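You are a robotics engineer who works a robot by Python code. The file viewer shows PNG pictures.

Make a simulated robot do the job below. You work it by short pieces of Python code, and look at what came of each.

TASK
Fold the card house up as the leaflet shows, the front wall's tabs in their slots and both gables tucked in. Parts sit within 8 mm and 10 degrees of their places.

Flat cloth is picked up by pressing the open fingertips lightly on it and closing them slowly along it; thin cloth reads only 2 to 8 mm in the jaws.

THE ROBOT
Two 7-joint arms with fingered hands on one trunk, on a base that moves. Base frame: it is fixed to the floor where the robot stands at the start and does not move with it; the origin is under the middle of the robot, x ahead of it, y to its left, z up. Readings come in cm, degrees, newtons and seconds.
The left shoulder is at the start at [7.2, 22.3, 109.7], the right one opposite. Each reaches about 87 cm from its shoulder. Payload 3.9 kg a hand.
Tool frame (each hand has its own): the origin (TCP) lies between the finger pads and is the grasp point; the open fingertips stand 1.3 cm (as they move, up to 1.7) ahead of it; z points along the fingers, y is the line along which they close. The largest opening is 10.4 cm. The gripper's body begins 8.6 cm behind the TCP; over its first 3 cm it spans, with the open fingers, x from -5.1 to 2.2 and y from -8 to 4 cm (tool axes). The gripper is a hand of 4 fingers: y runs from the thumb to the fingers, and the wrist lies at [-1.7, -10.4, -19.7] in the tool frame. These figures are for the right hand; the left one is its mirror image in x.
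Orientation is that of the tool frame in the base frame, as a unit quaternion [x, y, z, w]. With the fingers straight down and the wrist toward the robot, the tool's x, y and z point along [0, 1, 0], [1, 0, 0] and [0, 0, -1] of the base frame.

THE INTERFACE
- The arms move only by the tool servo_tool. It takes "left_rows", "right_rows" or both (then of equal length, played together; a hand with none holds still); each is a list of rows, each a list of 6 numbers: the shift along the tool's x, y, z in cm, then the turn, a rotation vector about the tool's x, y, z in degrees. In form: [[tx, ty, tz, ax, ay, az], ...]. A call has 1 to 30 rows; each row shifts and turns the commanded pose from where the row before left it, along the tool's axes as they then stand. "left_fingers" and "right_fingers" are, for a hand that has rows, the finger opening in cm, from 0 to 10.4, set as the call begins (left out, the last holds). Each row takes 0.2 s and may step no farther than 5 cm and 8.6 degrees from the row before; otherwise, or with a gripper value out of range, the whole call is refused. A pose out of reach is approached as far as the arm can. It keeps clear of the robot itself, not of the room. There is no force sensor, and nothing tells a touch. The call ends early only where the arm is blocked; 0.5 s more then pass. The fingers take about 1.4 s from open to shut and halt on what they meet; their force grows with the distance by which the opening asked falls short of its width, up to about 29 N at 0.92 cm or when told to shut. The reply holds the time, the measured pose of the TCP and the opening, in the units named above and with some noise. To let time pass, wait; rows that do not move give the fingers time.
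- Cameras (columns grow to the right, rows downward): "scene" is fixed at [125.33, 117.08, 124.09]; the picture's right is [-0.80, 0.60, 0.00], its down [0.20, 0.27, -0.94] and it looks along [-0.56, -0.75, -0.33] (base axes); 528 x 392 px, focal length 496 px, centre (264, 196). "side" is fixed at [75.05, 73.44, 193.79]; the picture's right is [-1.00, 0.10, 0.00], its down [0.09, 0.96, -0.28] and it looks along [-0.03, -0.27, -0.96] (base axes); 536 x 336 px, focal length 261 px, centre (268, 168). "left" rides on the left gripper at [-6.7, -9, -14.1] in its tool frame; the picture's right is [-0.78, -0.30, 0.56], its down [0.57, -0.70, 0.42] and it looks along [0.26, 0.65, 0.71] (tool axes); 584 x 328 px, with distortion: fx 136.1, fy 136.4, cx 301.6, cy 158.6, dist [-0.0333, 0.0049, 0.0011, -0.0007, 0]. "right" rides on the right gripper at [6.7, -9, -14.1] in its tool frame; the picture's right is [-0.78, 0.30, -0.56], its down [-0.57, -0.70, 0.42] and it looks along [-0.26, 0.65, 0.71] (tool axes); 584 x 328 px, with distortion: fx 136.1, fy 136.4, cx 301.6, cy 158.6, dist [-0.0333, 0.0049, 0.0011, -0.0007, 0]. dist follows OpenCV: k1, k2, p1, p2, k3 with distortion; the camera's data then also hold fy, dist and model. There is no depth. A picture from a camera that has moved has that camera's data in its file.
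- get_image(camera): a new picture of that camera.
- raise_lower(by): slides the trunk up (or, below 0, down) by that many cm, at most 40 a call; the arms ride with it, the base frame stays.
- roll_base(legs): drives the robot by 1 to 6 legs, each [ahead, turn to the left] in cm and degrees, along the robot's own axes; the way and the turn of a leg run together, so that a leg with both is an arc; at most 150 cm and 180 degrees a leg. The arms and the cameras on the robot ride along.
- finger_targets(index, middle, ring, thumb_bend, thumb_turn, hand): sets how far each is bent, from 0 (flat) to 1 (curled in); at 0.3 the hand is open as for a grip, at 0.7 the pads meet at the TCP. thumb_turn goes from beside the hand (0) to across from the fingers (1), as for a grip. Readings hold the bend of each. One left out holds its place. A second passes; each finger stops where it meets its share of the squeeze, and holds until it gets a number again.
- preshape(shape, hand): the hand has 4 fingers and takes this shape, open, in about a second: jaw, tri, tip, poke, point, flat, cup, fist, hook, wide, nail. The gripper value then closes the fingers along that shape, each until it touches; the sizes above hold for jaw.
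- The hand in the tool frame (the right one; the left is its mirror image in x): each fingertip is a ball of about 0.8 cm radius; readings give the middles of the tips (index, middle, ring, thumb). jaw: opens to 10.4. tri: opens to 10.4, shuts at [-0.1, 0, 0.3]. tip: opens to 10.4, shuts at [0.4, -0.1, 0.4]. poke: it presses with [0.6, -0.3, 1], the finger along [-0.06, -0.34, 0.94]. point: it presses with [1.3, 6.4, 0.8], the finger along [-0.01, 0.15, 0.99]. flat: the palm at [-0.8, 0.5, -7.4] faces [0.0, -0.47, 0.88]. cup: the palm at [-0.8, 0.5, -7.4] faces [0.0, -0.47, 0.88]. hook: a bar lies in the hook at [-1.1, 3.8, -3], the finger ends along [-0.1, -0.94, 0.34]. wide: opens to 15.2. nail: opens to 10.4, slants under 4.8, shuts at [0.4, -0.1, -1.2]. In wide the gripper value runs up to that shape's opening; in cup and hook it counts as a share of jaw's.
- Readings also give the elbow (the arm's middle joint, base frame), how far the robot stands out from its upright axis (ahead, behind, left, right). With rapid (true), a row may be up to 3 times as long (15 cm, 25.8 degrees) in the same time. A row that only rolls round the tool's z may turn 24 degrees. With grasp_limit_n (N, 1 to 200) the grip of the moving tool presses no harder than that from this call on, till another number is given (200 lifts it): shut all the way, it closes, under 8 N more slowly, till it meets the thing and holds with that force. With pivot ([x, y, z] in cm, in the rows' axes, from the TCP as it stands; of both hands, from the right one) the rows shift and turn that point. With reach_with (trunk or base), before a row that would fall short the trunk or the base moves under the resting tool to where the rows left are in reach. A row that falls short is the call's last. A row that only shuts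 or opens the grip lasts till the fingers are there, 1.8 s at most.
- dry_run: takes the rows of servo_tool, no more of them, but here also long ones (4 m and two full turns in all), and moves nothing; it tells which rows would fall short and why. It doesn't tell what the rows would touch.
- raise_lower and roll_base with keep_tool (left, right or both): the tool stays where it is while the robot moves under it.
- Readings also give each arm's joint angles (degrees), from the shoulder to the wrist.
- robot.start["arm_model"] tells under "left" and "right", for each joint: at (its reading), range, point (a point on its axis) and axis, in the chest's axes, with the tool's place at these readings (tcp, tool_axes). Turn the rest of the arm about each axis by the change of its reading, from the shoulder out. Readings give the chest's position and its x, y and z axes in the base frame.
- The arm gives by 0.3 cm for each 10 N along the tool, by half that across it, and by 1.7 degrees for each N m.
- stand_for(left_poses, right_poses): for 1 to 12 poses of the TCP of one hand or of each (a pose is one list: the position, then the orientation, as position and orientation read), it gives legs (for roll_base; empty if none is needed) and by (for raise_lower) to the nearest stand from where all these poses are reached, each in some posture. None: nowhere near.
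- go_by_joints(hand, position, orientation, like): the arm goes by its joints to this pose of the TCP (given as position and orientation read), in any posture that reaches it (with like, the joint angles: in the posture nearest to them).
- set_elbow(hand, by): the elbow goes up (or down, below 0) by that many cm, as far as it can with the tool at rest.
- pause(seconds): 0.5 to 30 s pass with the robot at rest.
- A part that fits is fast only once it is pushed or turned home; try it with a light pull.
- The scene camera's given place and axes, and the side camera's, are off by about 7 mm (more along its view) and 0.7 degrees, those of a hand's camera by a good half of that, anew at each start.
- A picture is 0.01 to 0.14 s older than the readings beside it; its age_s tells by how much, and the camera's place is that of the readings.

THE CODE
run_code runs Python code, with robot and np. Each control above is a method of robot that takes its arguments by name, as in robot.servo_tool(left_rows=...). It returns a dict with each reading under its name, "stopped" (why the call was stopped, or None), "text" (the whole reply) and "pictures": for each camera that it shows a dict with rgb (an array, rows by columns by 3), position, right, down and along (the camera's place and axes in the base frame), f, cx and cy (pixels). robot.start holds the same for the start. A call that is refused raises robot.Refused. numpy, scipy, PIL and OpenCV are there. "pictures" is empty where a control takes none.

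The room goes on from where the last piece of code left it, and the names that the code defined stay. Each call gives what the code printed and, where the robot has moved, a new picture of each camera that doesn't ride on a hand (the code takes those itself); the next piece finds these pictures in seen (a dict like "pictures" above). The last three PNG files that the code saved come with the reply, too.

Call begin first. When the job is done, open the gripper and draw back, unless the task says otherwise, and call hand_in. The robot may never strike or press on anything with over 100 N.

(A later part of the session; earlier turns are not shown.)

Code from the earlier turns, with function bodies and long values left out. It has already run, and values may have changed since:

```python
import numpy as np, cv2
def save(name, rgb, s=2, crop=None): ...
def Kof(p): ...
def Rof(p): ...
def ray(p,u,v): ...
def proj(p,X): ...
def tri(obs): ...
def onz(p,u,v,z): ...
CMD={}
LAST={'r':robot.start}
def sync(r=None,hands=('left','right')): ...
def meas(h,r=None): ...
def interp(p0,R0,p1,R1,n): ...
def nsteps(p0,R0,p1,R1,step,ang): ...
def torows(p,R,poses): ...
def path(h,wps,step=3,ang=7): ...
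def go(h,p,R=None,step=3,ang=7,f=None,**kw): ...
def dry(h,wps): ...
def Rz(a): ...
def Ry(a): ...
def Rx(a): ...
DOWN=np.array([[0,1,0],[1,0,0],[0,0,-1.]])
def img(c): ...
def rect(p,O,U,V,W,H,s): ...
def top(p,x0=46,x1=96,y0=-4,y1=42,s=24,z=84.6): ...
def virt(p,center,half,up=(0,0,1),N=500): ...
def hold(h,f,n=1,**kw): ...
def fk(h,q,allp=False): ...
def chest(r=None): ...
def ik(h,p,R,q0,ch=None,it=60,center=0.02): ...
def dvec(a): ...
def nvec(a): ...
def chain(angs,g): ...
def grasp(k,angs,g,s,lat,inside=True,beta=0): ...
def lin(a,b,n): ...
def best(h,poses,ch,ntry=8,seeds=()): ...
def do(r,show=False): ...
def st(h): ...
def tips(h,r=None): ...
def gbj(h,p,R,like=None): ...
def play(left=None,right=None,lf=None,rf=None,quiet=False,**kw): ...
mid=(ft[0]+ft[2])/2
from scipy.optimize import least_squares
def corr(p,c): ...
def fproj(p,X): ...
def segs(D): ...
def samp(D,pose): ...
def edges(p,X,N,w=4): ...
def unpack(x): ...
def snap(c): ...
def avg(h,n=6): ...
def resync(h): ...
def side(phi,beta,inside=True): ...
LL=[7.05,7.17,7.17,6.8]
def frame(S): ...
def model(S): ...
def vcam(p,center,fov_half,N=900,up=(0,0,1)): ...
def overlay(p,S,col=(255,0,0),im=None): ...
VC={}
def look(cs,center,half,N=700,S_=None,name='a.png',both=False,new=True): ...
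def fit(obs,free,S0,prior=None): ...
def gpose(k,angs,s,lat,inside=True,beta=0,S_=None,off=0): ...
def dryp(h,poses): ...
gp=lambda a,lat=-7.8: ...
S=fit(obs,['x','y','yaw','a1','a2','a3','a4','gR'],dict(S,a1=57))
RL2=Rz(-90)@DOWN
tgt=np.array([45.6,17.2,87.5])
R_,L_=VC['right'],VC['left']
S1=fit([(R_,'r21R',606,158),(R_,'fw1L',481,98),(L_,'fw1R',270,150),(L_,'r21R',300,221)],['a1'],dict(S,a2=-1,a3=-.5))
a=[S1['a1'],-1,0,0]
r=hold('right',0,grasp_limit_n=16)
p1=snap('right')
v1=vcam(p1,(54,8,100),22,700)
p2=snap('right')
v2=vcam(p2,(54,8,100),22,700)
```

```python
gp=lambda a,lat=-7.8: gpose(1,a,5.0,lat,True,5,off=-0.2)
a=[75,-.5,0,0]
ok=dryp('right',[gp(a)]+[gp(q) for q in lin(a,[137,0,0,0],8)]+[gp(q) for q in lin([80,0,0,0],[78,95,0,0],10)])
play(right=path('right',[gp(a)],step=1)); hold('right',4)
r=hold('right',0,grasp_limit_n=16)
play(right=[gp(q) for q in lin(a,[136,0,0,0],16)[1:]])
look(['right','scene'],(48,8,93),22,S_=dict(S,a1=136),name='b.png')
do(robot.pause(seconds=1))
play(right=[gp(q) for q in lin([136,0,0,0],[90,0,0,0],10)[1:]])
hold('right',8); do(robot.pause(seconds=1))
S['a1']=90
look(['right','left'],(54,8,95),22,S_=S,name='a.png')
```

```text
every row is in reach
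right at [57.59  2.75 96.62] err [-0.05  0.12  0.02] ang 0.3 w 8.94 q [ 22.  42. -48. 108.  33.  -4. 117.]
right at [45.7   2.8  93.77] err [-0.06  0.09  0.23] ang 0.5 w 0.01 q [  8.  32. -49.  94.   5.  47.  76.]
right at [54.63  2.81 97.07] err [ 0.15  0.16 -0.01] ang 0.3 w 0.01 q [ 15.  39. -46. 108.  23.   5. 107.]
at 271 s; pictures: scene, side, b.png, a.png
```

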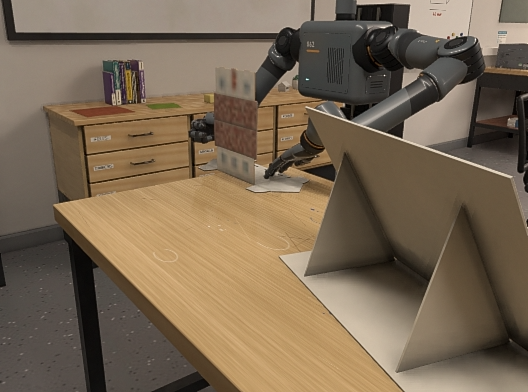

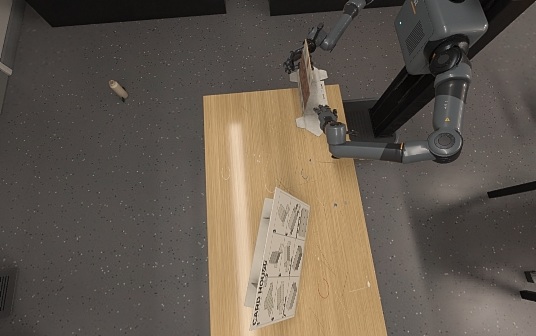

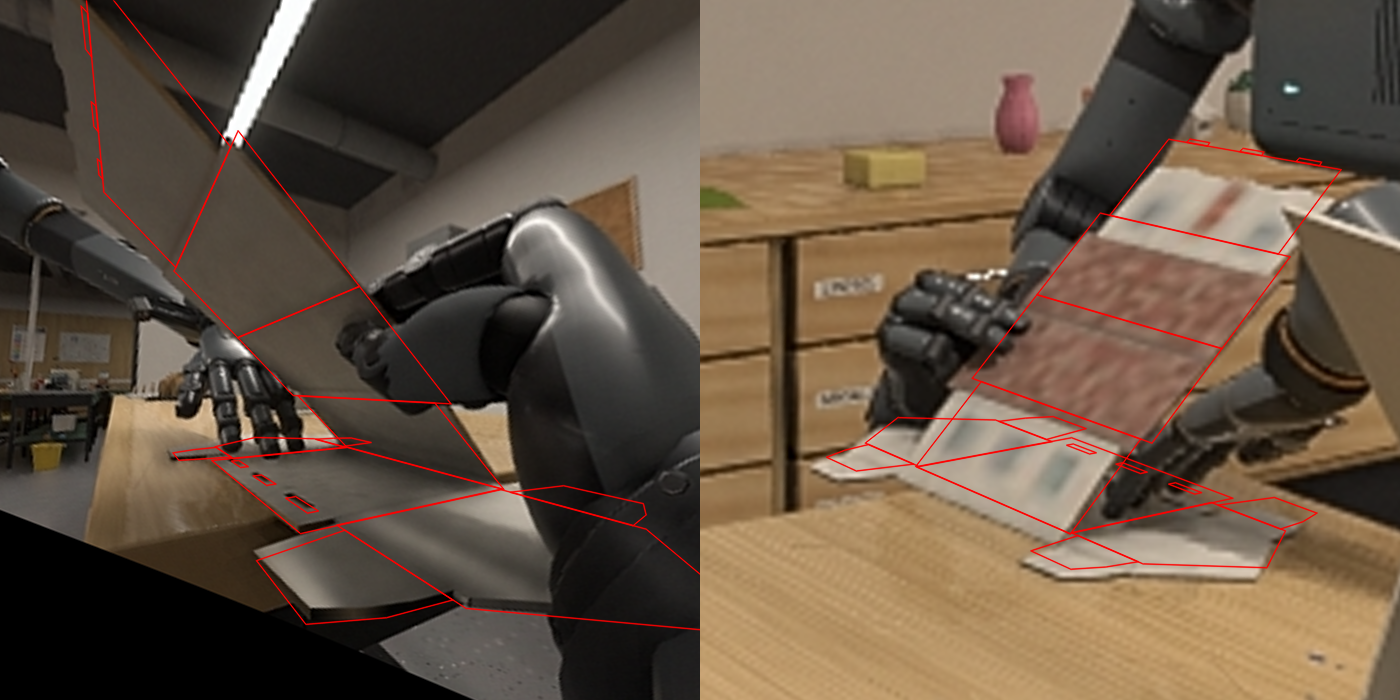

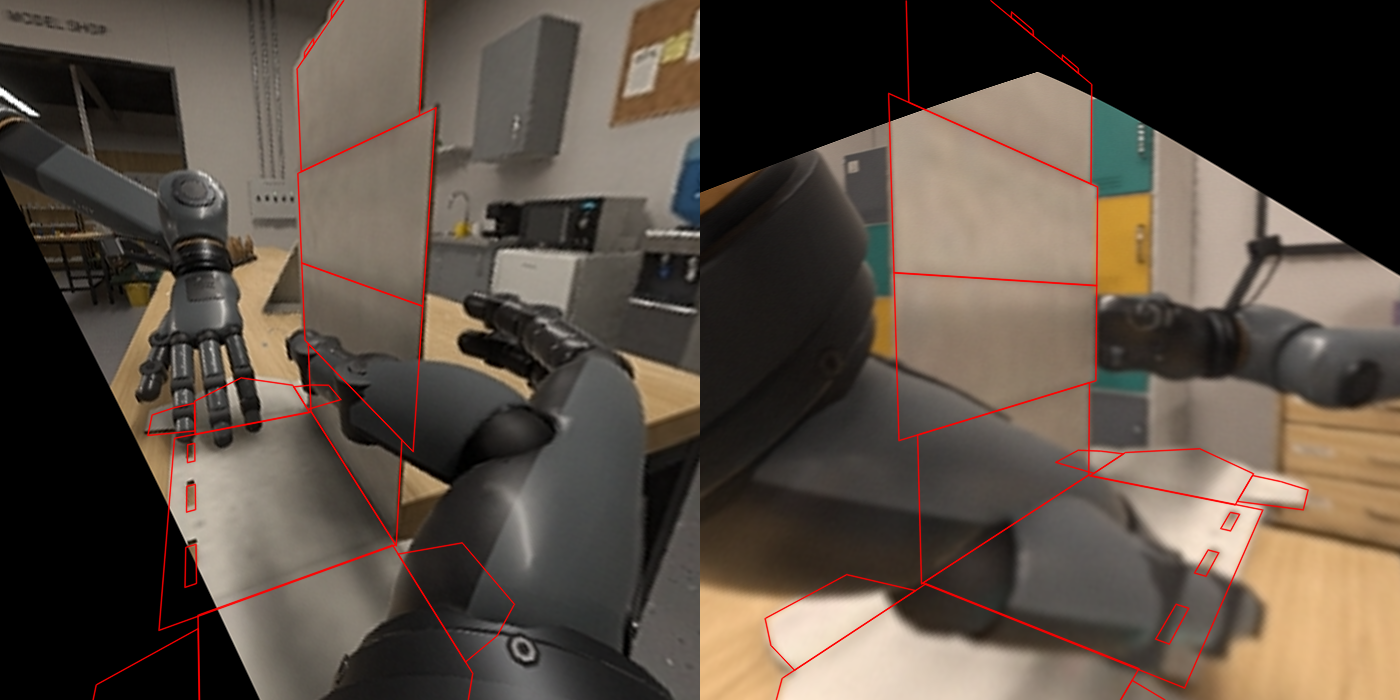

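```python
hold('right',4); r=hold('right',0,grasp_limit_n=20)
play(right=[gp(q) for q in lin([90,0,0,0],[84,45,0,0],12)[1:]])
look(['right','left'],(50,8,93),20,S_=dict(S,a1=84,a2=45),name='a.png')
play(right=[gp(q) for q in lin([84,45,0,0],[78,85,0,0],10)[1:]])
look(['right','left'],(48,8,91),20,S_=dict(S,a1=78,a2=85),name='b.png')
```

```text
right at [51.75  2.92 96.5 ] err [-0.28  0.25  0.45] ang 0.3 w 0.0 q [ 16.  32. -48.  91.  10.  40.  85.]
right at [50.91  2.91 93.78] err [-0.12  0.24  0.2 ] ang 0.2 w 0.0 q [ 24.  25. -50.  68.   2.  71.  64.]
at 280 s; pictures: scene, side, a.png, b.png
```

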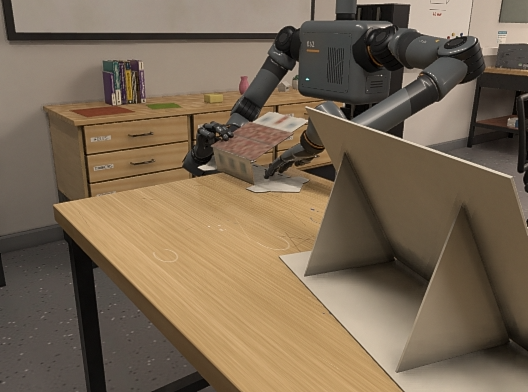

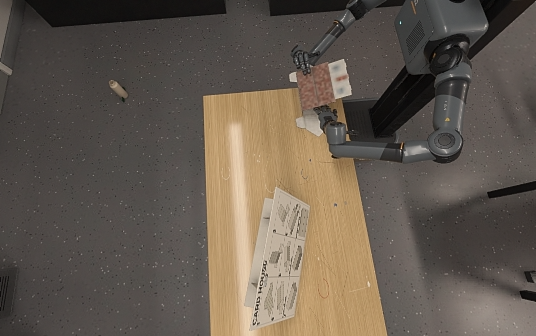

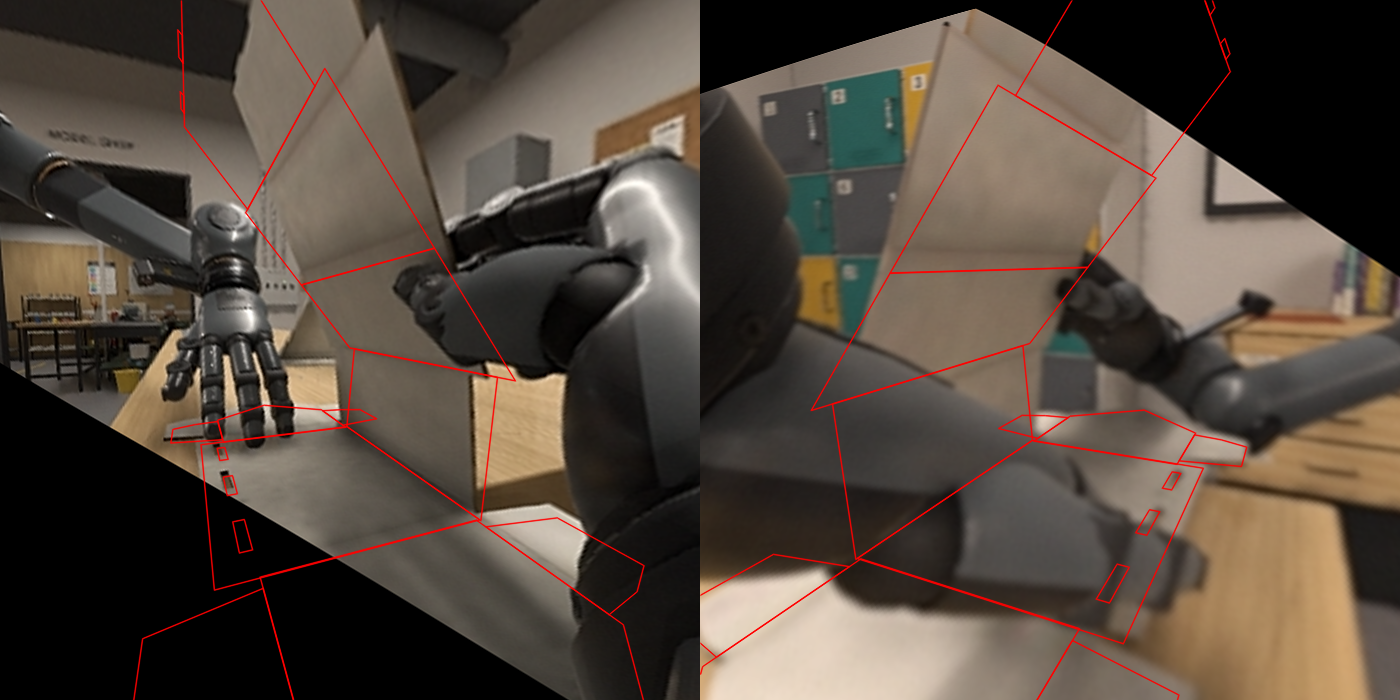

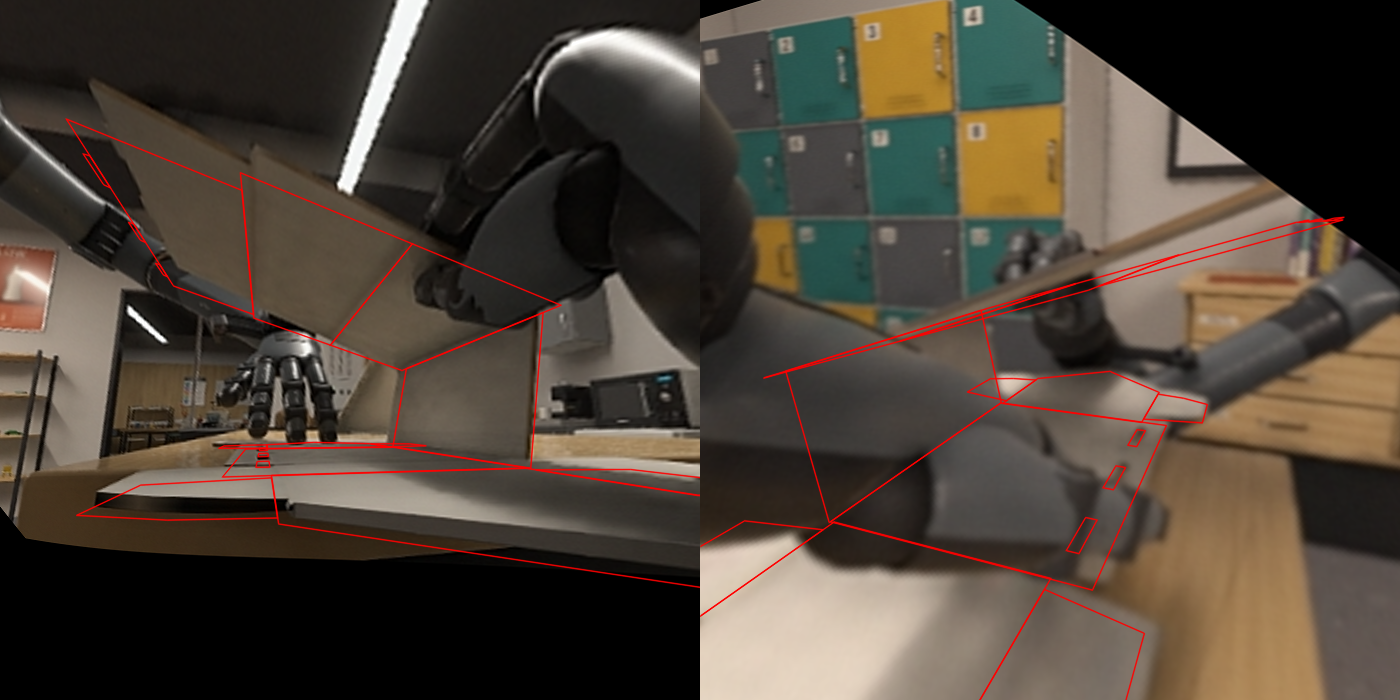

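```python
R_,L_=VC['right'],VC['left']
S1=fit([(R_,'r21R',253,146),(R_,'fw1R',90,80),(R_,'bw1R',533,320),(R_,'bw0R',528,461),(R_,'bw1L',398,368)],['a1','a2','a3','y'],dict(S,a1=80,a2=78))
print(LAST['r']['right_fingertips'],tips('right'),tips('left'))
look(['right'],(48,8,91),20,N=1000,S_=S1,name='b.png')
```

```text
{'a1': 80.78, 'a2': 73.33, 'a3': 4.14, 'y': 10.84} res [0.14 0.09 0.36 0.31 0.25]
[[0.67, 0.79, 0.33], [-1.17, 0.6, 0.31], [-2.99, -0.45, -6.42], [-0.01, -0.7, 0.15]] [[50.48  3.18 94.74]
 [52.18  3.31 94.02]
 [54.1  -3.25 92.3 ]
 [50.7   3.06 93.11]] [[42.75 16.23 86.57]
 [45.6  15.55 86.04]
 [48.21 16.88 85.91]
 [40.33 19.96 89.1 ]]
at 280 s; pictures: b.png
```

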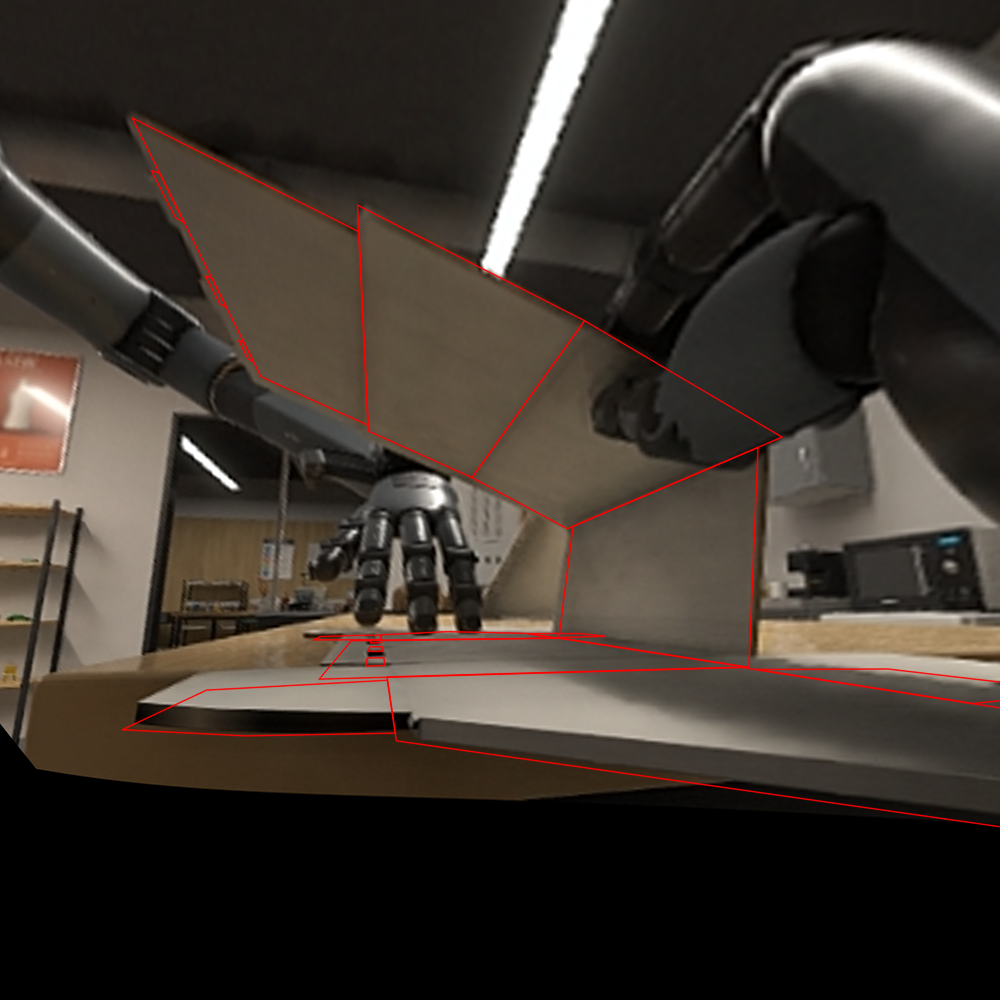

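```python
S.update(y=10.65)
play(right=[gp(q) for q in lin([78,85,0,0],[84,62,0,0],8)[1:]])
hold('right',7); do(robot.pause(seconds=1))
look(['right','left'],(49,8,94),20,S_=dict(S,a1=88,a2=40,a3=3),name='a.png')
```

```text
right at [51.04  3.1  95.07] err [0.05 0.23 0.07] ang 0.2 w 0.0 q [ 19.  28. -49.  81.   5.  55.  74.]
at 285 s; pictures: scene, side, a.png
```

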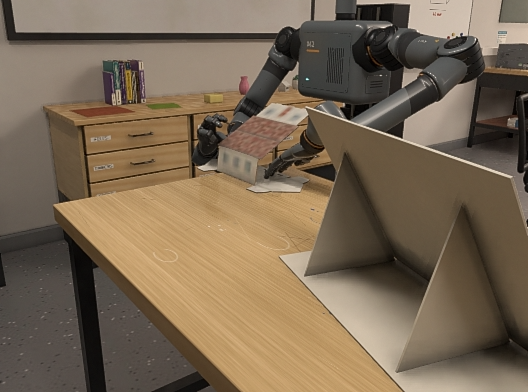

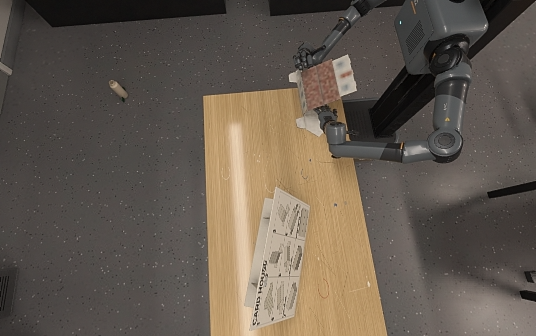

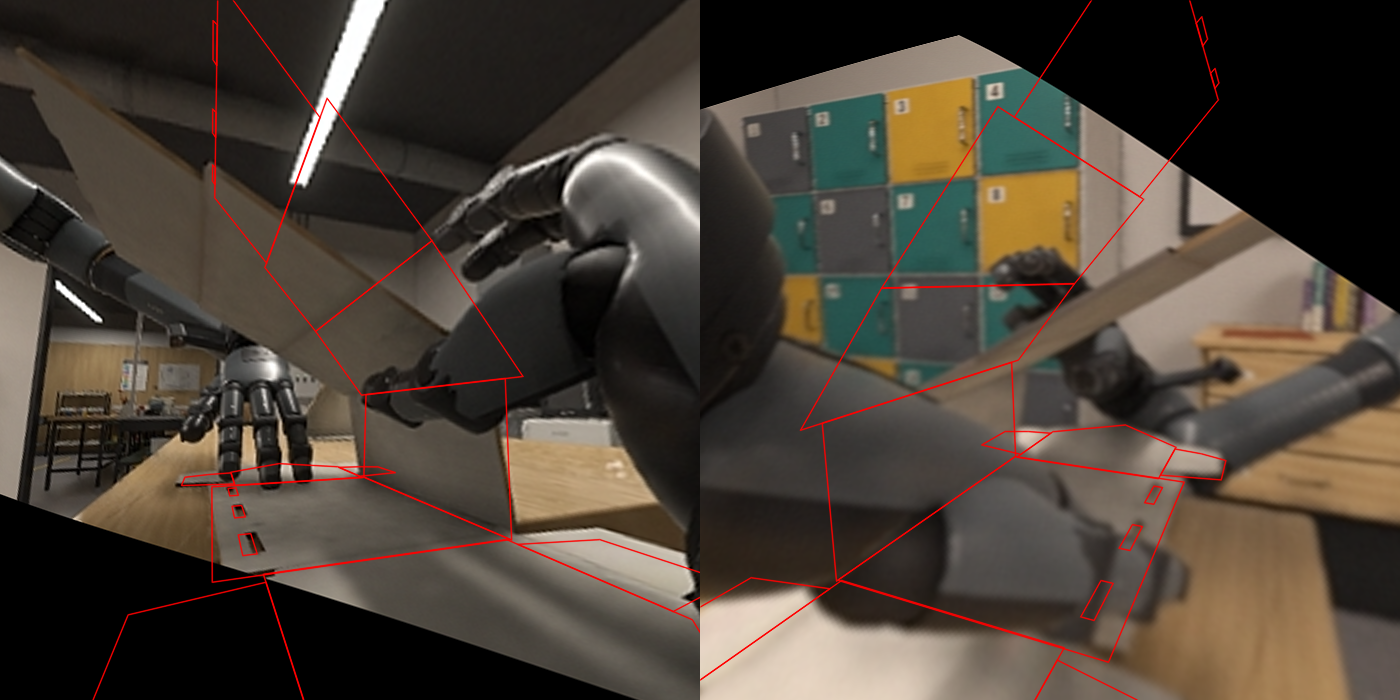

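```python
R_,L_=VC['right'],VC['left']
S1=fit([(R_,'r21R',210,163),(R_,'fw1R',18,49),(R_,'bw0R',512,538),(R_,'bw0L',362,476),(R_,'bw1L',353,396),(L_,'r21R',474,251),(R_,'flnR',232,577)],['a1','a2','a3','x','y','yaw'],dict(S,a1=92,a2=52))
go('right',CMD['right'][0]+[0,-6,0],step=2)
go('right',(52,-8,94),side(90,0))
look(['right'],(47,8,94),20,N=1000,S_=S1,name='b.png')
```

```text
{'a1': 97.69, 'a2': 39.02, 'a3': 22.08, 'x': 54.63, 'y': 11.07, 'yaw': 1.41} res [0.92 0.63 0.16 0.03 0.17 1.3  0.08]
right at [51.07 -2.81 95.13] err [0.08 0.32 0.13] ang 0.2 w 6.98 q [ 17.  35. -47.  82.   6.  60.  78.]
right at [52.   -7.93 94.09] err [0.   0.07 0.09] ang 0.3 w 6.98 q [  9.  58. -45. 111.  21.  18. 114.]
at 289 s; pictures: scene, side, b.png
```

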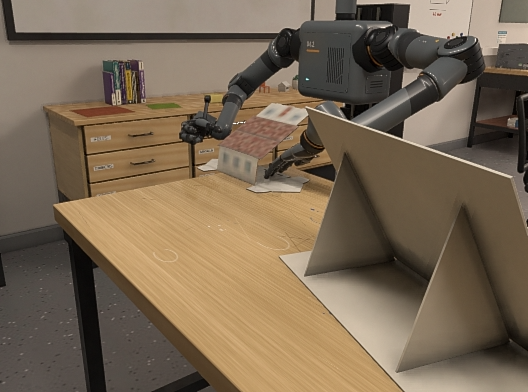

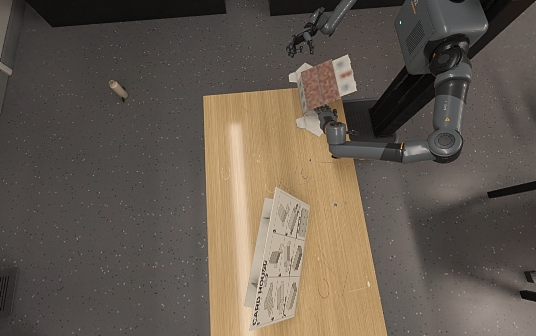

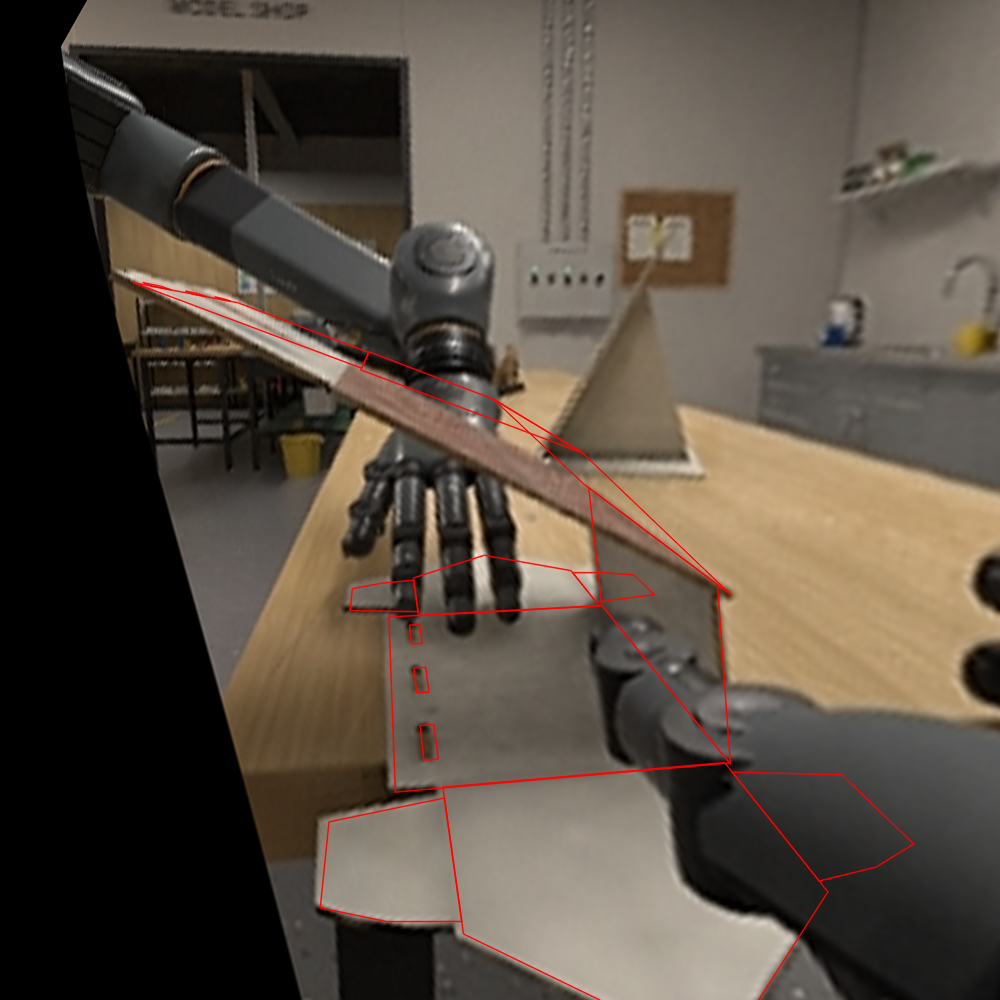

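```python
R_=VC['right']
S=fit([(R_,'r10R',731,596),(R_,'r21R',335,390),(R_,'fw1R',113,273),(R_,'flnR',389,792),(R_,'flnL',386,615),(R_,'bw0L',598,604),(R_,'gRn1',458,935),(R_,'fRnb',318,820),(R_,'fRnc',315,908),(R_,'fw1L',235,300)],['a1','a2','a3','a4','x','y','yaw','gR'],dict(S,a1=96,a2=52,a3=3))
look(['right','left'],(47,8,94),20,N=700,S_=S,name='b.png')
st('right')
for beta in [0,10]:
  v=[gpose(2,a,4,-7.8,False,beta) for a in lin([S['a1'],S['a2'],3,0],[80,35,120,0],10)]
  print(*best('right',v,chest(),12,[LAST['r']['right_joint angles']])[:4],sep='\n')
```

```text
{'a1': 96.39, 'a2': 54.85, 'a3': 0.1, 'a4': 0.21, 'x': 54.47, 'y': 11.04, 'yaw': 1.12, 'gR': -0.38} res [0.08 0.04 0.17 0.02 0.08 0.09 0.11 0.14 0.09 0.16]
right [52.   -7.93 94.09] q [9.1, 57.9, -45.4, 110.8, 21.0, 17.5, 114.1] el [13.01, -45.64, 101.14] w 6.98
(33, array([ 41.,  57., -54., 102., -58.,  62., -47.]), array([  26.,   55.,  -50.,  106.,  -83.,   16., -106.]))
(33, array([ 44.,  59., -58., 103., -55.,  60., -49.]), array([  27.,   55.,  -51.,  106.,  -81.,   15., -106.]))
(33, array([ 33.,  49., -42., 101., -68.,  70., -43.]), array([  23.,   52.,  -46.,  106.,  -86.,   19., -105.]))
(33, array([ 38.,  54., -49., 101., -62.,  65., -45.]), array([  25.,   54.,  -48.,  106.,  -84.,   17., -105.]))
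(38, array([ 38.,  48., -47.,  93., -59.,  75., -55.]), array([  31.,   56.,  -49.,  105.,  -86.,   26., -104.]))
(38, array([ 41.,  51., -52.,  94., -55.,  72., -57.]), array([  33.,   57.,  -51.,  105.,  -85.,   25., -104.]))
(37, array([ 51.,  58., -68.,  96., -43.,  64., -64.]), array([  37.,   59.,  -56.,  105.,  -81.,   21., -105.]))
(37, array([ 43.,  53., -56.,  94., -52.,  70., -59.]), array([  34.,   57.,  -52.,  105.,  -84.,   24., -104.]))
at 289 s; pictures: b.png
```

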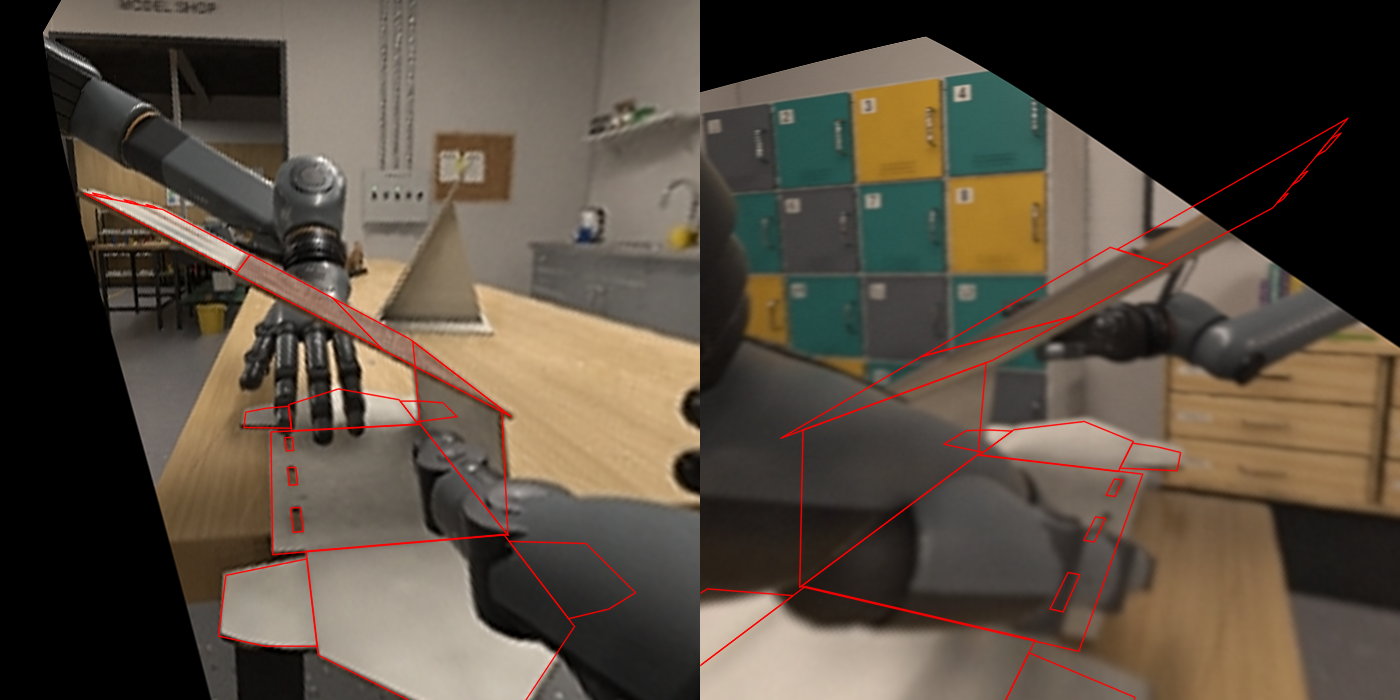

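```python
def cr(a,b): return a[0]*b[2]-a[2]*b[0]
def gravm(angs):
    H,ph=chain(angs,dict(x1=0,yc=0,zh=0,L=LL)); return np.array([sum(-0.05*LL[j]*((H[j][0]+H[j+1][0])/2-H[i][0]) for j in range(i,4)) for i in range(4)])
def equil(k,s,a1,ak,rest,mx):
    # solve the middle angles and the force for a given a1 and crease k angle
    def full(x):
        a=[a1]+list(x[2:])+[ak]; return a+[0]*(4-len(a))
    def f(x):
        a=full(x); H,ph=chain(a,dict(x1=0,yc=0,zh=0,L=LL)); Pp=H[k]+s*dvec(ph[k]); F=np.array([x[0],0,x[1]]); g=gravm(a)
        r=[]
        for i in range(k+1):
            e=a[i]-0.68*max(mx[i],a[i]); r.append(cr(Pp-H[i],F)+g[i]-e-5*np.tanh((a[i]-rest[i])/3))
        return r
    s_=least_squares(f,[5,-3]+list(rest[1:k])); a=full(s_.x); H,ph=chain(a,dict(x1=0,yc=0,zh=0,L=LL))
    return np.round(a,0),s_.x[:2].round(1),(H[k]+s*dvec(ph[k]))[[0,2]].round(1),(H[4]+.3*dvec(ph[3]))[[0,2]].round(1)
for s in [4,5.8]:
  for a1 in [90,80,70,60,50]:
    print(s,equil(2,s,a1,119,[91,50,0,0],[133,74,0,0]))
```

```text
4 (array([ 90.,  74., 119.,   0.]), array([ 7.2, -3.1]), array([-6. ,  5.1]), array([-3.7, -4.9]))
4 (array([ 80.,  74., 119.,   0.]), array([ 7.6, -3.7]), array([-5. ,  6.1]), array([-4.5, -4.2]))
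4 (array([ 70.,  74., 119.,   0.]), array([ 7.6, -4.7]), array([-3.9,  6.9]), array([-5.1, -3.3]))
4 (array([ 60.,  74., 119.,   0.]), array([ 7.5, -5.8]), array([-2.6,  7.4]), array([-5.6, -2.4]))
4 (array([ 50., 101., 119.,   0.]), array([10.7, -4.2]), array([-1.7,  4.9]), array([-1.8, -5.4]))
5.8 (array([ 90., 131., 119.,   0.]), array([7. , 6.2]), array([0.1, 0.4]), array([ 8. , -2.5]))
5.8 (array([ 80., 106., 119.,   0.]), array([8. , 2.3]), array([-2.5,  1.4]), array([ 2.4, -5.5]))
5.8 (array([ 70.,  77., 119.,   0.]), array([ 7.3, -1.6]), array([-4. ,  4.8]), array([-4.6, -3.7]))
5.8 (array([ 60.,  64., 119.,   0.]), array([ 6.5, -2.7]), array([-3.1,  6.9]), array([-7. , -0.6]))
5.8 (array([ 50.,  55., 119.,   0.]), array([ 6.1, -3.6]), array([-1.5,  8.3]), array([-7.6,  2.4]))
at 289 s; pictures: none, as the robot has not moved
```

```python
for a1 in [80,70,60]: print(equil(2,5.5,a1,108,[91,50,0,0],[133,74,0,0]))
def press(x,y,R=None,z=84.9):
    R=RL2 if R is None else R
    t=np.array([x,y,87.3]); go('left',t-R@mid,R,step=1.5,quiet=True)
    do(robot.finger_targets(index=0.1,middle=0.05,ring=0.1,hand='left'))
    t[2]=z; go('left',t-R@mid,R,step=0.5)
    r=do(robot.finger_targets(index=0.1,middle=0.06,ring=0.1,hand='left')); print(tips('left'),r['left_bend'])
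go('left',CMD['left'][0]+[0,0.5,2.0],step=1); resync('left')
press(49.6,17.7)
a=[S['a1'],S['a2'],0,0]
g4=lambda a,lat=-7.8,dphi=0: (lambda p,R:(p,Ry(-dphi)@R))(*gpose(2,a,5.3,lat,False,5,off=0.15))
go('right',(52,-20,102),step=3,f=5)
p,R=g4(a,-26); gbj('right',p,R,[42,60,-54,100,-58,70,-50]); resync('right')
play(right=path('right',[g4(a,-14)]))
dryp('right',[g4(a)]+[g4(q,dphi=15*i/10) for i,q in enumerate(lin(a,[68,54,108,0],10))])
look(['right','left'],(47,8,94),20,N=700,S_=S,name='b.png')
```

```text
(array([ 80.,  98., 108.,   0.]), array([7.4, 1.1]), array([-4.4,  1.9]), array([-2. , -6.5]))
(array([ 70.,  71., 108.,   0.]), array([ 6.6, -2. ]), array([-5.1,  6. ]), array([-8.2, -2.3]))
(array([ 60.,  62., 108.,   0.]), array([ 6.2, -3. ]), array([-3.8,  7.9]), array([-9.4,  1.2]))
left at [44.32 26.13 85.71] err [-0.16 -0.1  -0.14] ang 0.3 w 3.71 q [ 40.  88. -66. 100. -50.  55.  89.]
left at [48.53 26.26 84.23] err [0.05 0.04 0.58] ang 1.7 w 3.7 q [ 42.  80. -66.  88. -49.  59.  86.]
[[47.1  17.63 86.1 ]
 [49.68 16.34 86.04]
 [52.27 17.52 86.12]
 [44.49 20.71 89.33]] [0.07, 0.06, 0.1, 0.74, 0.0]
right at [ 52.19 -20.   102.03] err [0.19 0.   0.03] ang 0.3 w 4.89 q [  5.  82. -37. 114.  27.  32. 126.]
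right [ 43.2  -15.22  97.88] q [24.1, 72.5, -37.9, 95.8, -45.6, 85.4, -67.8] el [17.22, -48.69, 109.74] w 4.89
right at [43.04 -2.98 98.04] err [0.08 0.21 0.14] ang 0.2 w 4.89 q [ 33.  60. -46. 100. -53.  74. -54.]
every row is in reach
at 308 s; pictures: scene, side, b.png
```

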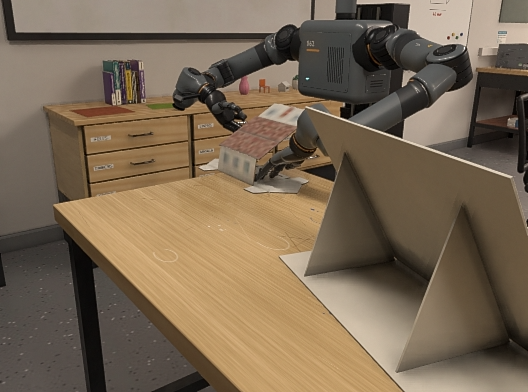

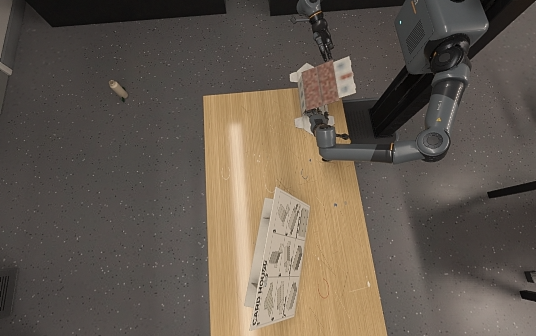

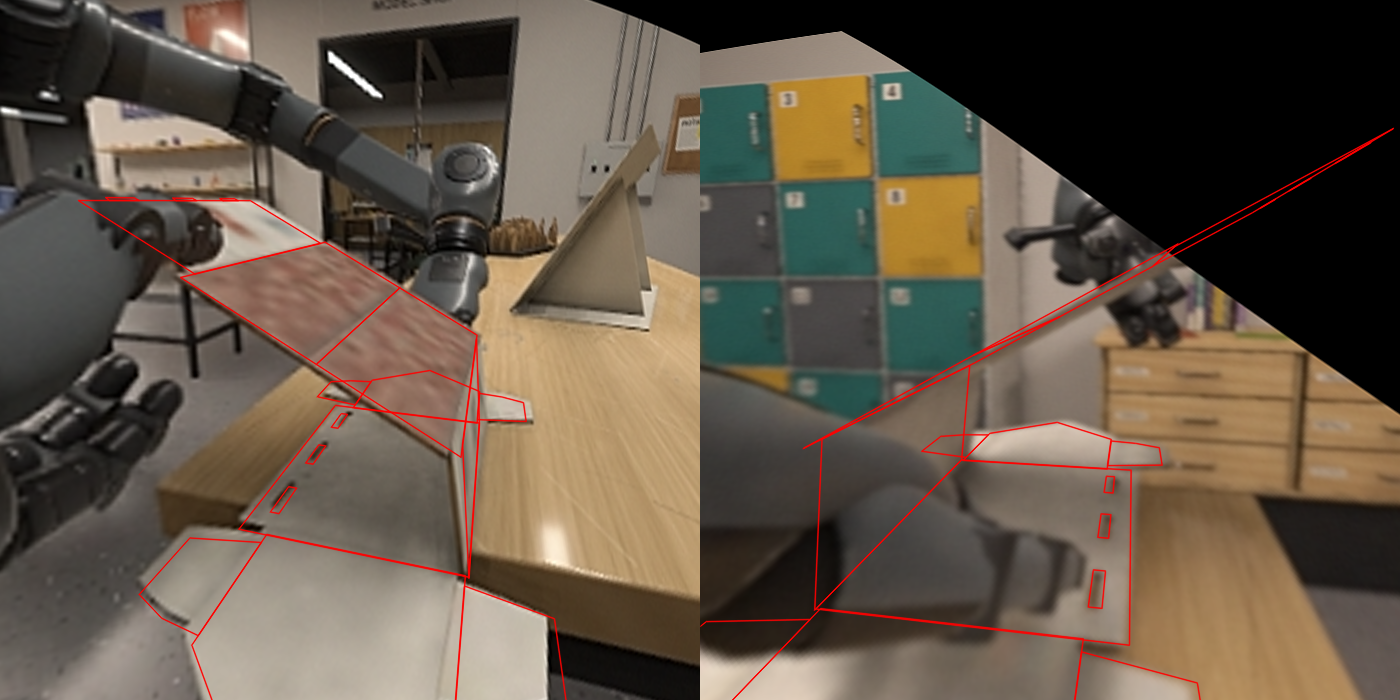

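```python
play(right=path('right',[g4(a,-8.0)],step=1.5))
r=hold('right',0,grasp_limit_n=26); print(tips('right'))
A1=[80,48,55,0]
play(right=[g4(q,-8.0,dphi=12*min(1,i/6)) for i,q in enumerate(lin(a,A1,16))][1:])
look(['right','left'],(47,8,92),18,N=700,S_=dict(S,a1=A1[0],a2=A1[1],a3=A1[2]),name='a.png')
```

```text
right at [42.85  2.84 98.07] err [0.01 0.03 0.17] ang 0.0 w 4.89 q [ 38.  53. -50. 100. -58.  70. -49.]
[[43.22  3.34 97.29]
 [41.68  3.13 98.2 ]
 [41.05 -2.97 99.91]
 [43.28  3.2  99.04]]
right at [46.21  2.86 97.28] err [ 0.06 -0.02  0.08] ang 0.4 w 0.0 q [ 33.  57. -45. 108. -78.  50. -70.]
at 315 s; pictures: scene, side, a.png
```

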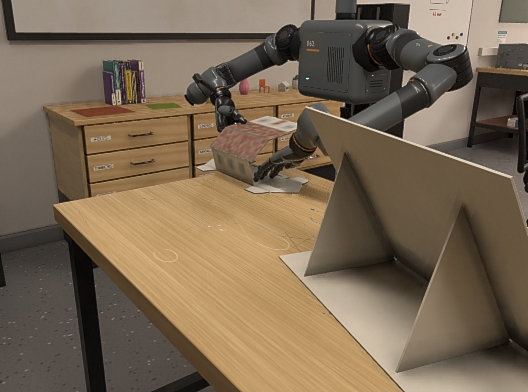

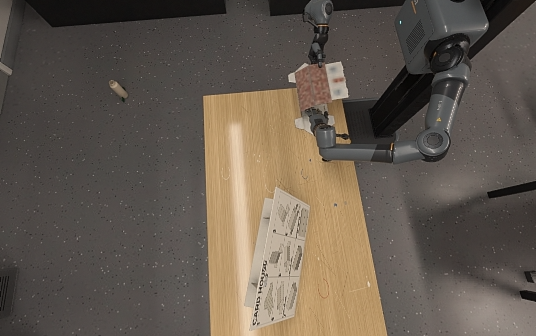

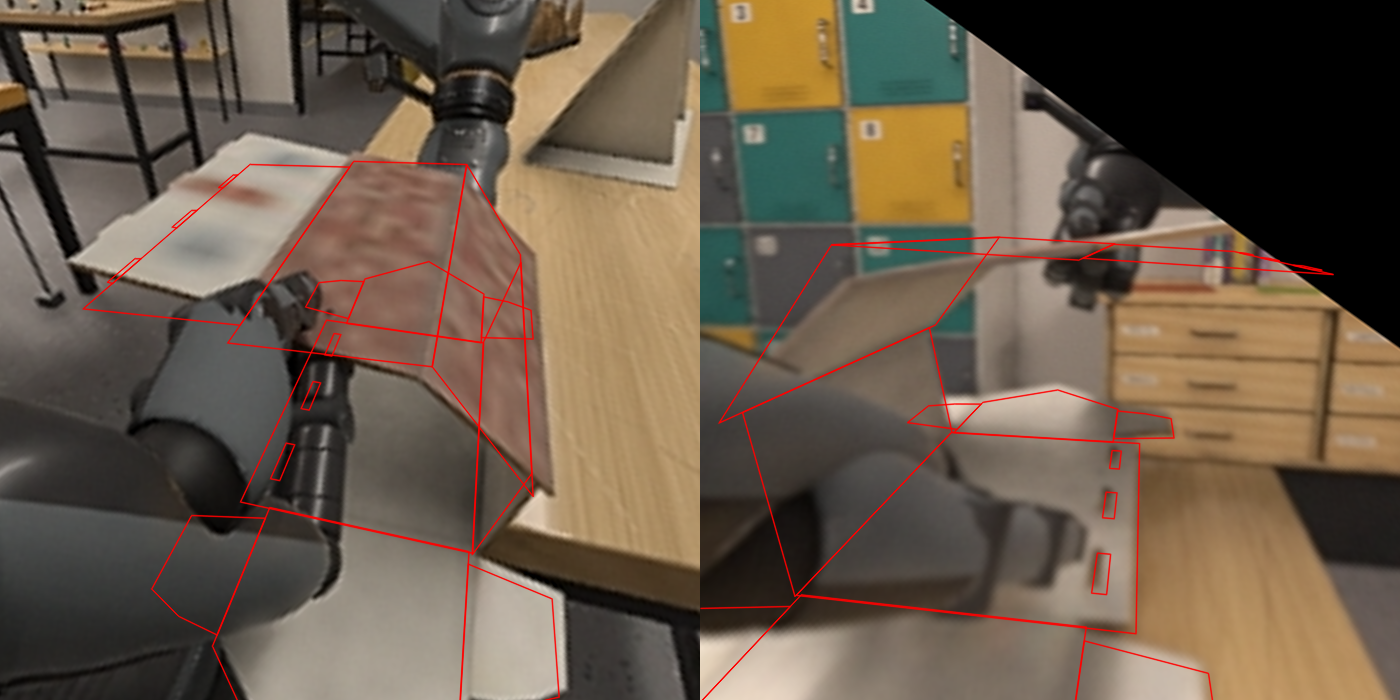

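```python
R_=VC['right']
S1=fit([(R_,'r10R',553,494),(R_,'r11R',421,379),(R_,'fw1R',72,260),(R_,'fw1L',247,133),(R_,'r10L',535,255),(R_,'bw0R',478,553),(R_,'fRfb',565,593)],['a1','a2','a3','x','y','yaw'],dict(S,a1=77,a2=59,a3=38,a4=0))
print(LAST['r']['right_fingertips'],LAST['r']['right_bend'],tips('right'),tips('left'))
```

```text
{'a1': 77.45, 'a2': 62.08, 'a3': 31.6, 'x': 54.99, 'y': 11.36, 'yaw': 0.66} res [0.02 0.09 0.08 0.11 0.1  0.22 0.18]
[[0.76, 0.69, 0.46], [-1.07, 0.11, 0.18], [-2.98, -0.57, -6.47], [0.13, -0.91, 0.22]] [0.67, 0.72, 1.0, 0.69, 1.0] [[47.07  3.4  96.79]
 [45.19  2.93 96.9 ]
 [43.86 -3.89 97.25]
 [46.08  3.09 98.19]] [[47.11 17.6  86.  ]
 [49.71 16.29 85.74]
 [52.3  17.73 85.97]
 [44.48 20.77 89.12]]
at 315 s; pictures: none, as the robot has not moved
```

```python
S.update(x=54.9,y=11.3,yaw=0.7)
for a3,a1 in [(60,72),(75,68),(90,65),(100,63),(108,60)]: print(equil(2,5.3,a1,a3,[91,50,0,0],[133,74,0,0]))
A2=[69,61,75,0]
play(right=path('right',[g4(A2,-8.0,dphi=18)],step=0.5,ang=4))
look(['right','left'],(48,8,91),16,N=700,S_=dict(S,a1=A2[0],a2=A2[1],a3=A2[2]),name='a.png')
```

```text
(array([72., 62., 60.,  0.]), array([ 4.8, -2.6]), array([-8. , 10.5]), array([-16.7,   8.3]))
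(array([68., 62., 75.,  0.]), array([ 5.2, -2.7]), array([-6.8,  9.7]), array([-14.9,   5.9]))
(array([65., 63., 90.,  0.]), array([ 5.7, -2.7]), array([-5.6,  8.8]), array([-12.7,   3.3]))
(array([ 63.,  64., 100.,   0.]), array([ 6. , -2.9]), array([-4.7,  8.2]), array([-10.9,   1.6]))
(array([ 60.,  64., 108.,   0.]), array([ 6.3, -3.2]), array([-3.7,  7.9]), array([-9.3,  0.9]))
right at [48.34  3.07 94.87] err [ 0.16 -0.15  0.14] ang 0.2 w 0.0 q [ 26.  55. -45. 109. -91.  31. -89.]
at 317 s; pictures: scene, side, a.png
```

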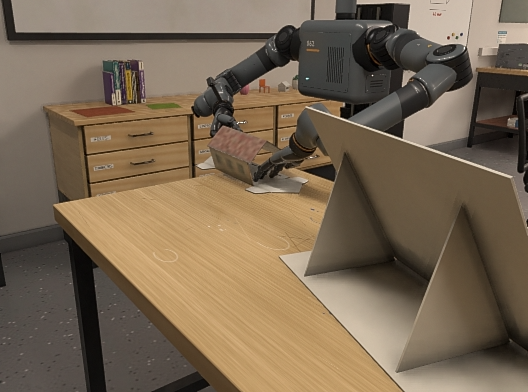

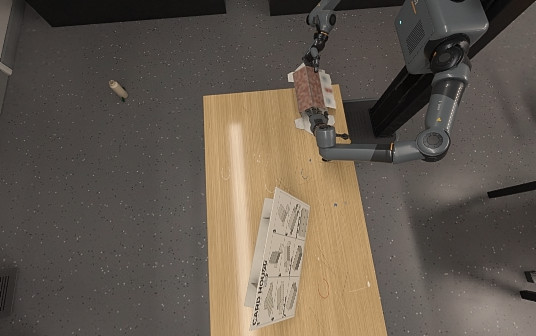

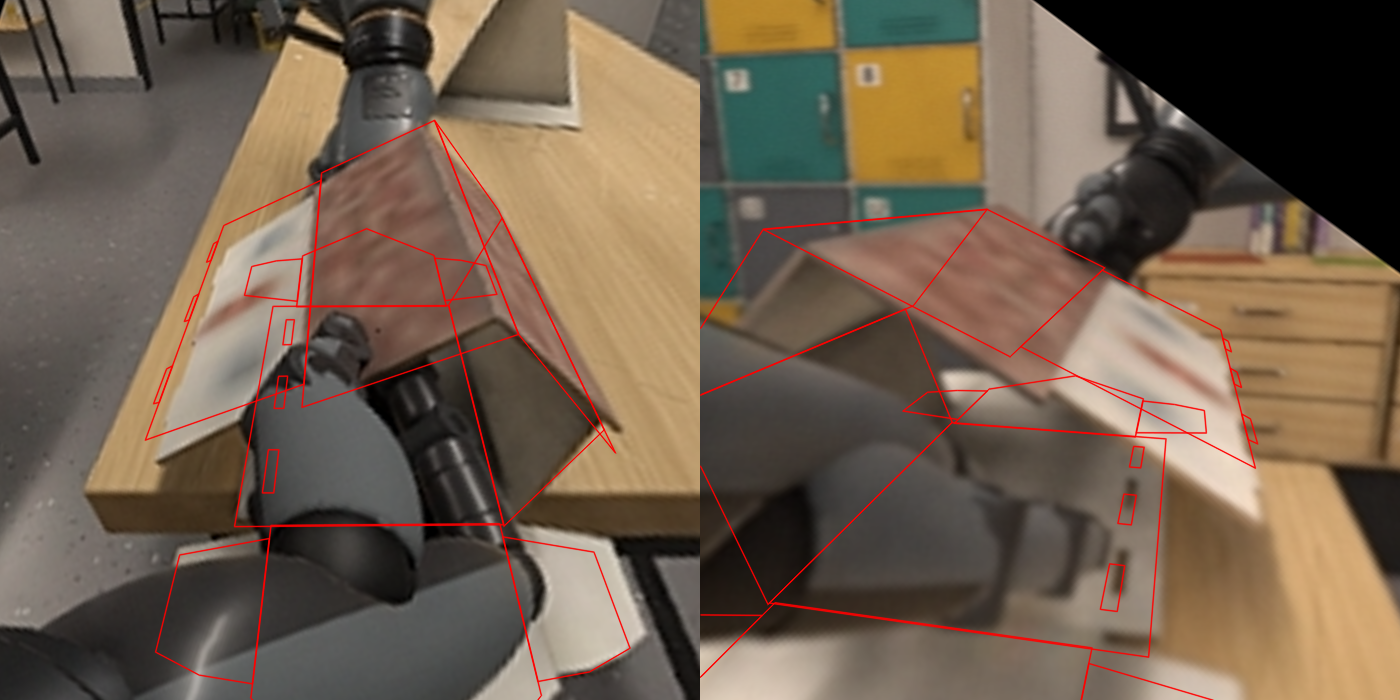

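```python
R_,L_=VC['right'],VC['left']
obs=[(R_,'r10R',622,432),(R_,'r11R',497,319),(R_,'fw1R',160,461),(R_,'r11L',428,132),(R_,'fw1L',228,247),(R_,'fRfb',600,540),(R_,'fRfc',645,650),(R_,'fRnb',176,548),
(L_,'r11L',117,247),(L_,'r11R',295,205),(L_,'r21R',408,268),(L_,'r21L',343,400),(L_,'fw1L',560,521),(L_,'fw1R',520,335),(L_,'flnL',463,637)]
S1=fit(obs,['a1','a2','a3','a4','x','y','z','yaw','roll','pitch','gR'],dict(S,a1=69,a2=61,a3=75,a4=0))
print(tips('left'),LAST['r']['left_bend'],meas('left')[0]-CMD['left'][0])
look(['right','left'],(48,8,91),16,N=700,S_=S1,name='a.png')
```

```text
{'a1': 69.24, 'a2': 68.44, 'a3': 72.2, 'a4': 2.71, 'x': 54.78, 'y': 11.01, 'z': 85.56, 'yaw': 1.64, 'roll': -2.65, 'pitch': 1.04, 'gR': -3.31} res [0.14 0.15 0.38 0.58 0.38 0.25 0.17 0.22 0.68 0.16 0.07 0.28 0.11 0.41
 0.13]
[[47.06 17.52 86.08]
 [49.76 16.41 85.89]
 [52.38 17.66 85.93]
 [44.51 20.76 89.13]] [0.06, 0.05, 0.09, 0.74, 0.0] [0.1  0.02 0.56]
at 317 s; pictures: a.png
```

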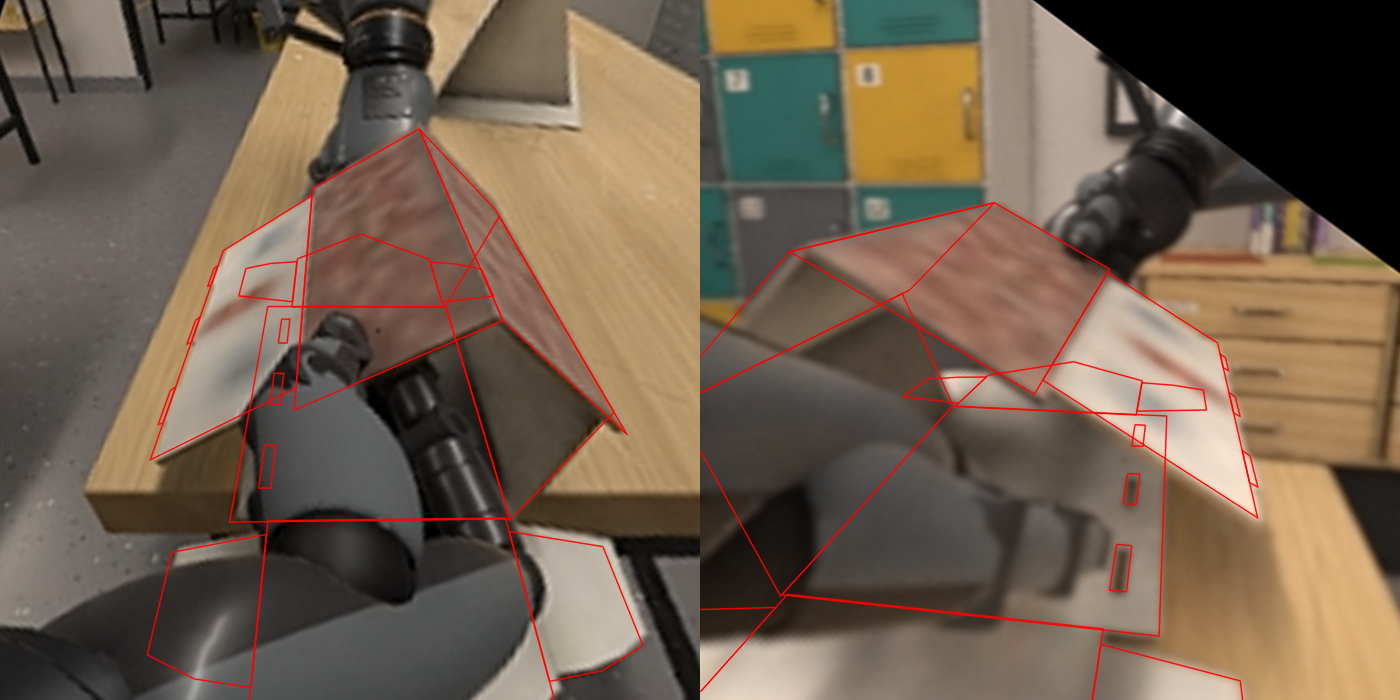

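```python
S.update(x=54.8,y=11.2,yaw=1.0)
A3=[60,64,96,0]
play(right=path('right',[g4(A3,-8.0,dphi=18)],step=0.5,ang=4))
look(['right','left'],(48,8,90),16,N=700,S_=dict(S1,a1=61,a2=68,a3=94,a4=2),name='a.png',both=True)
```

```text
right at [50.62  2.92 93.57] err [ 0.13 -0.2   0.01] ang 0.4 w 0.0 q [  22.   50.  -43.  104.  -88.   23. -111.]
at 319 s; pictures: scene, side, a.png
```

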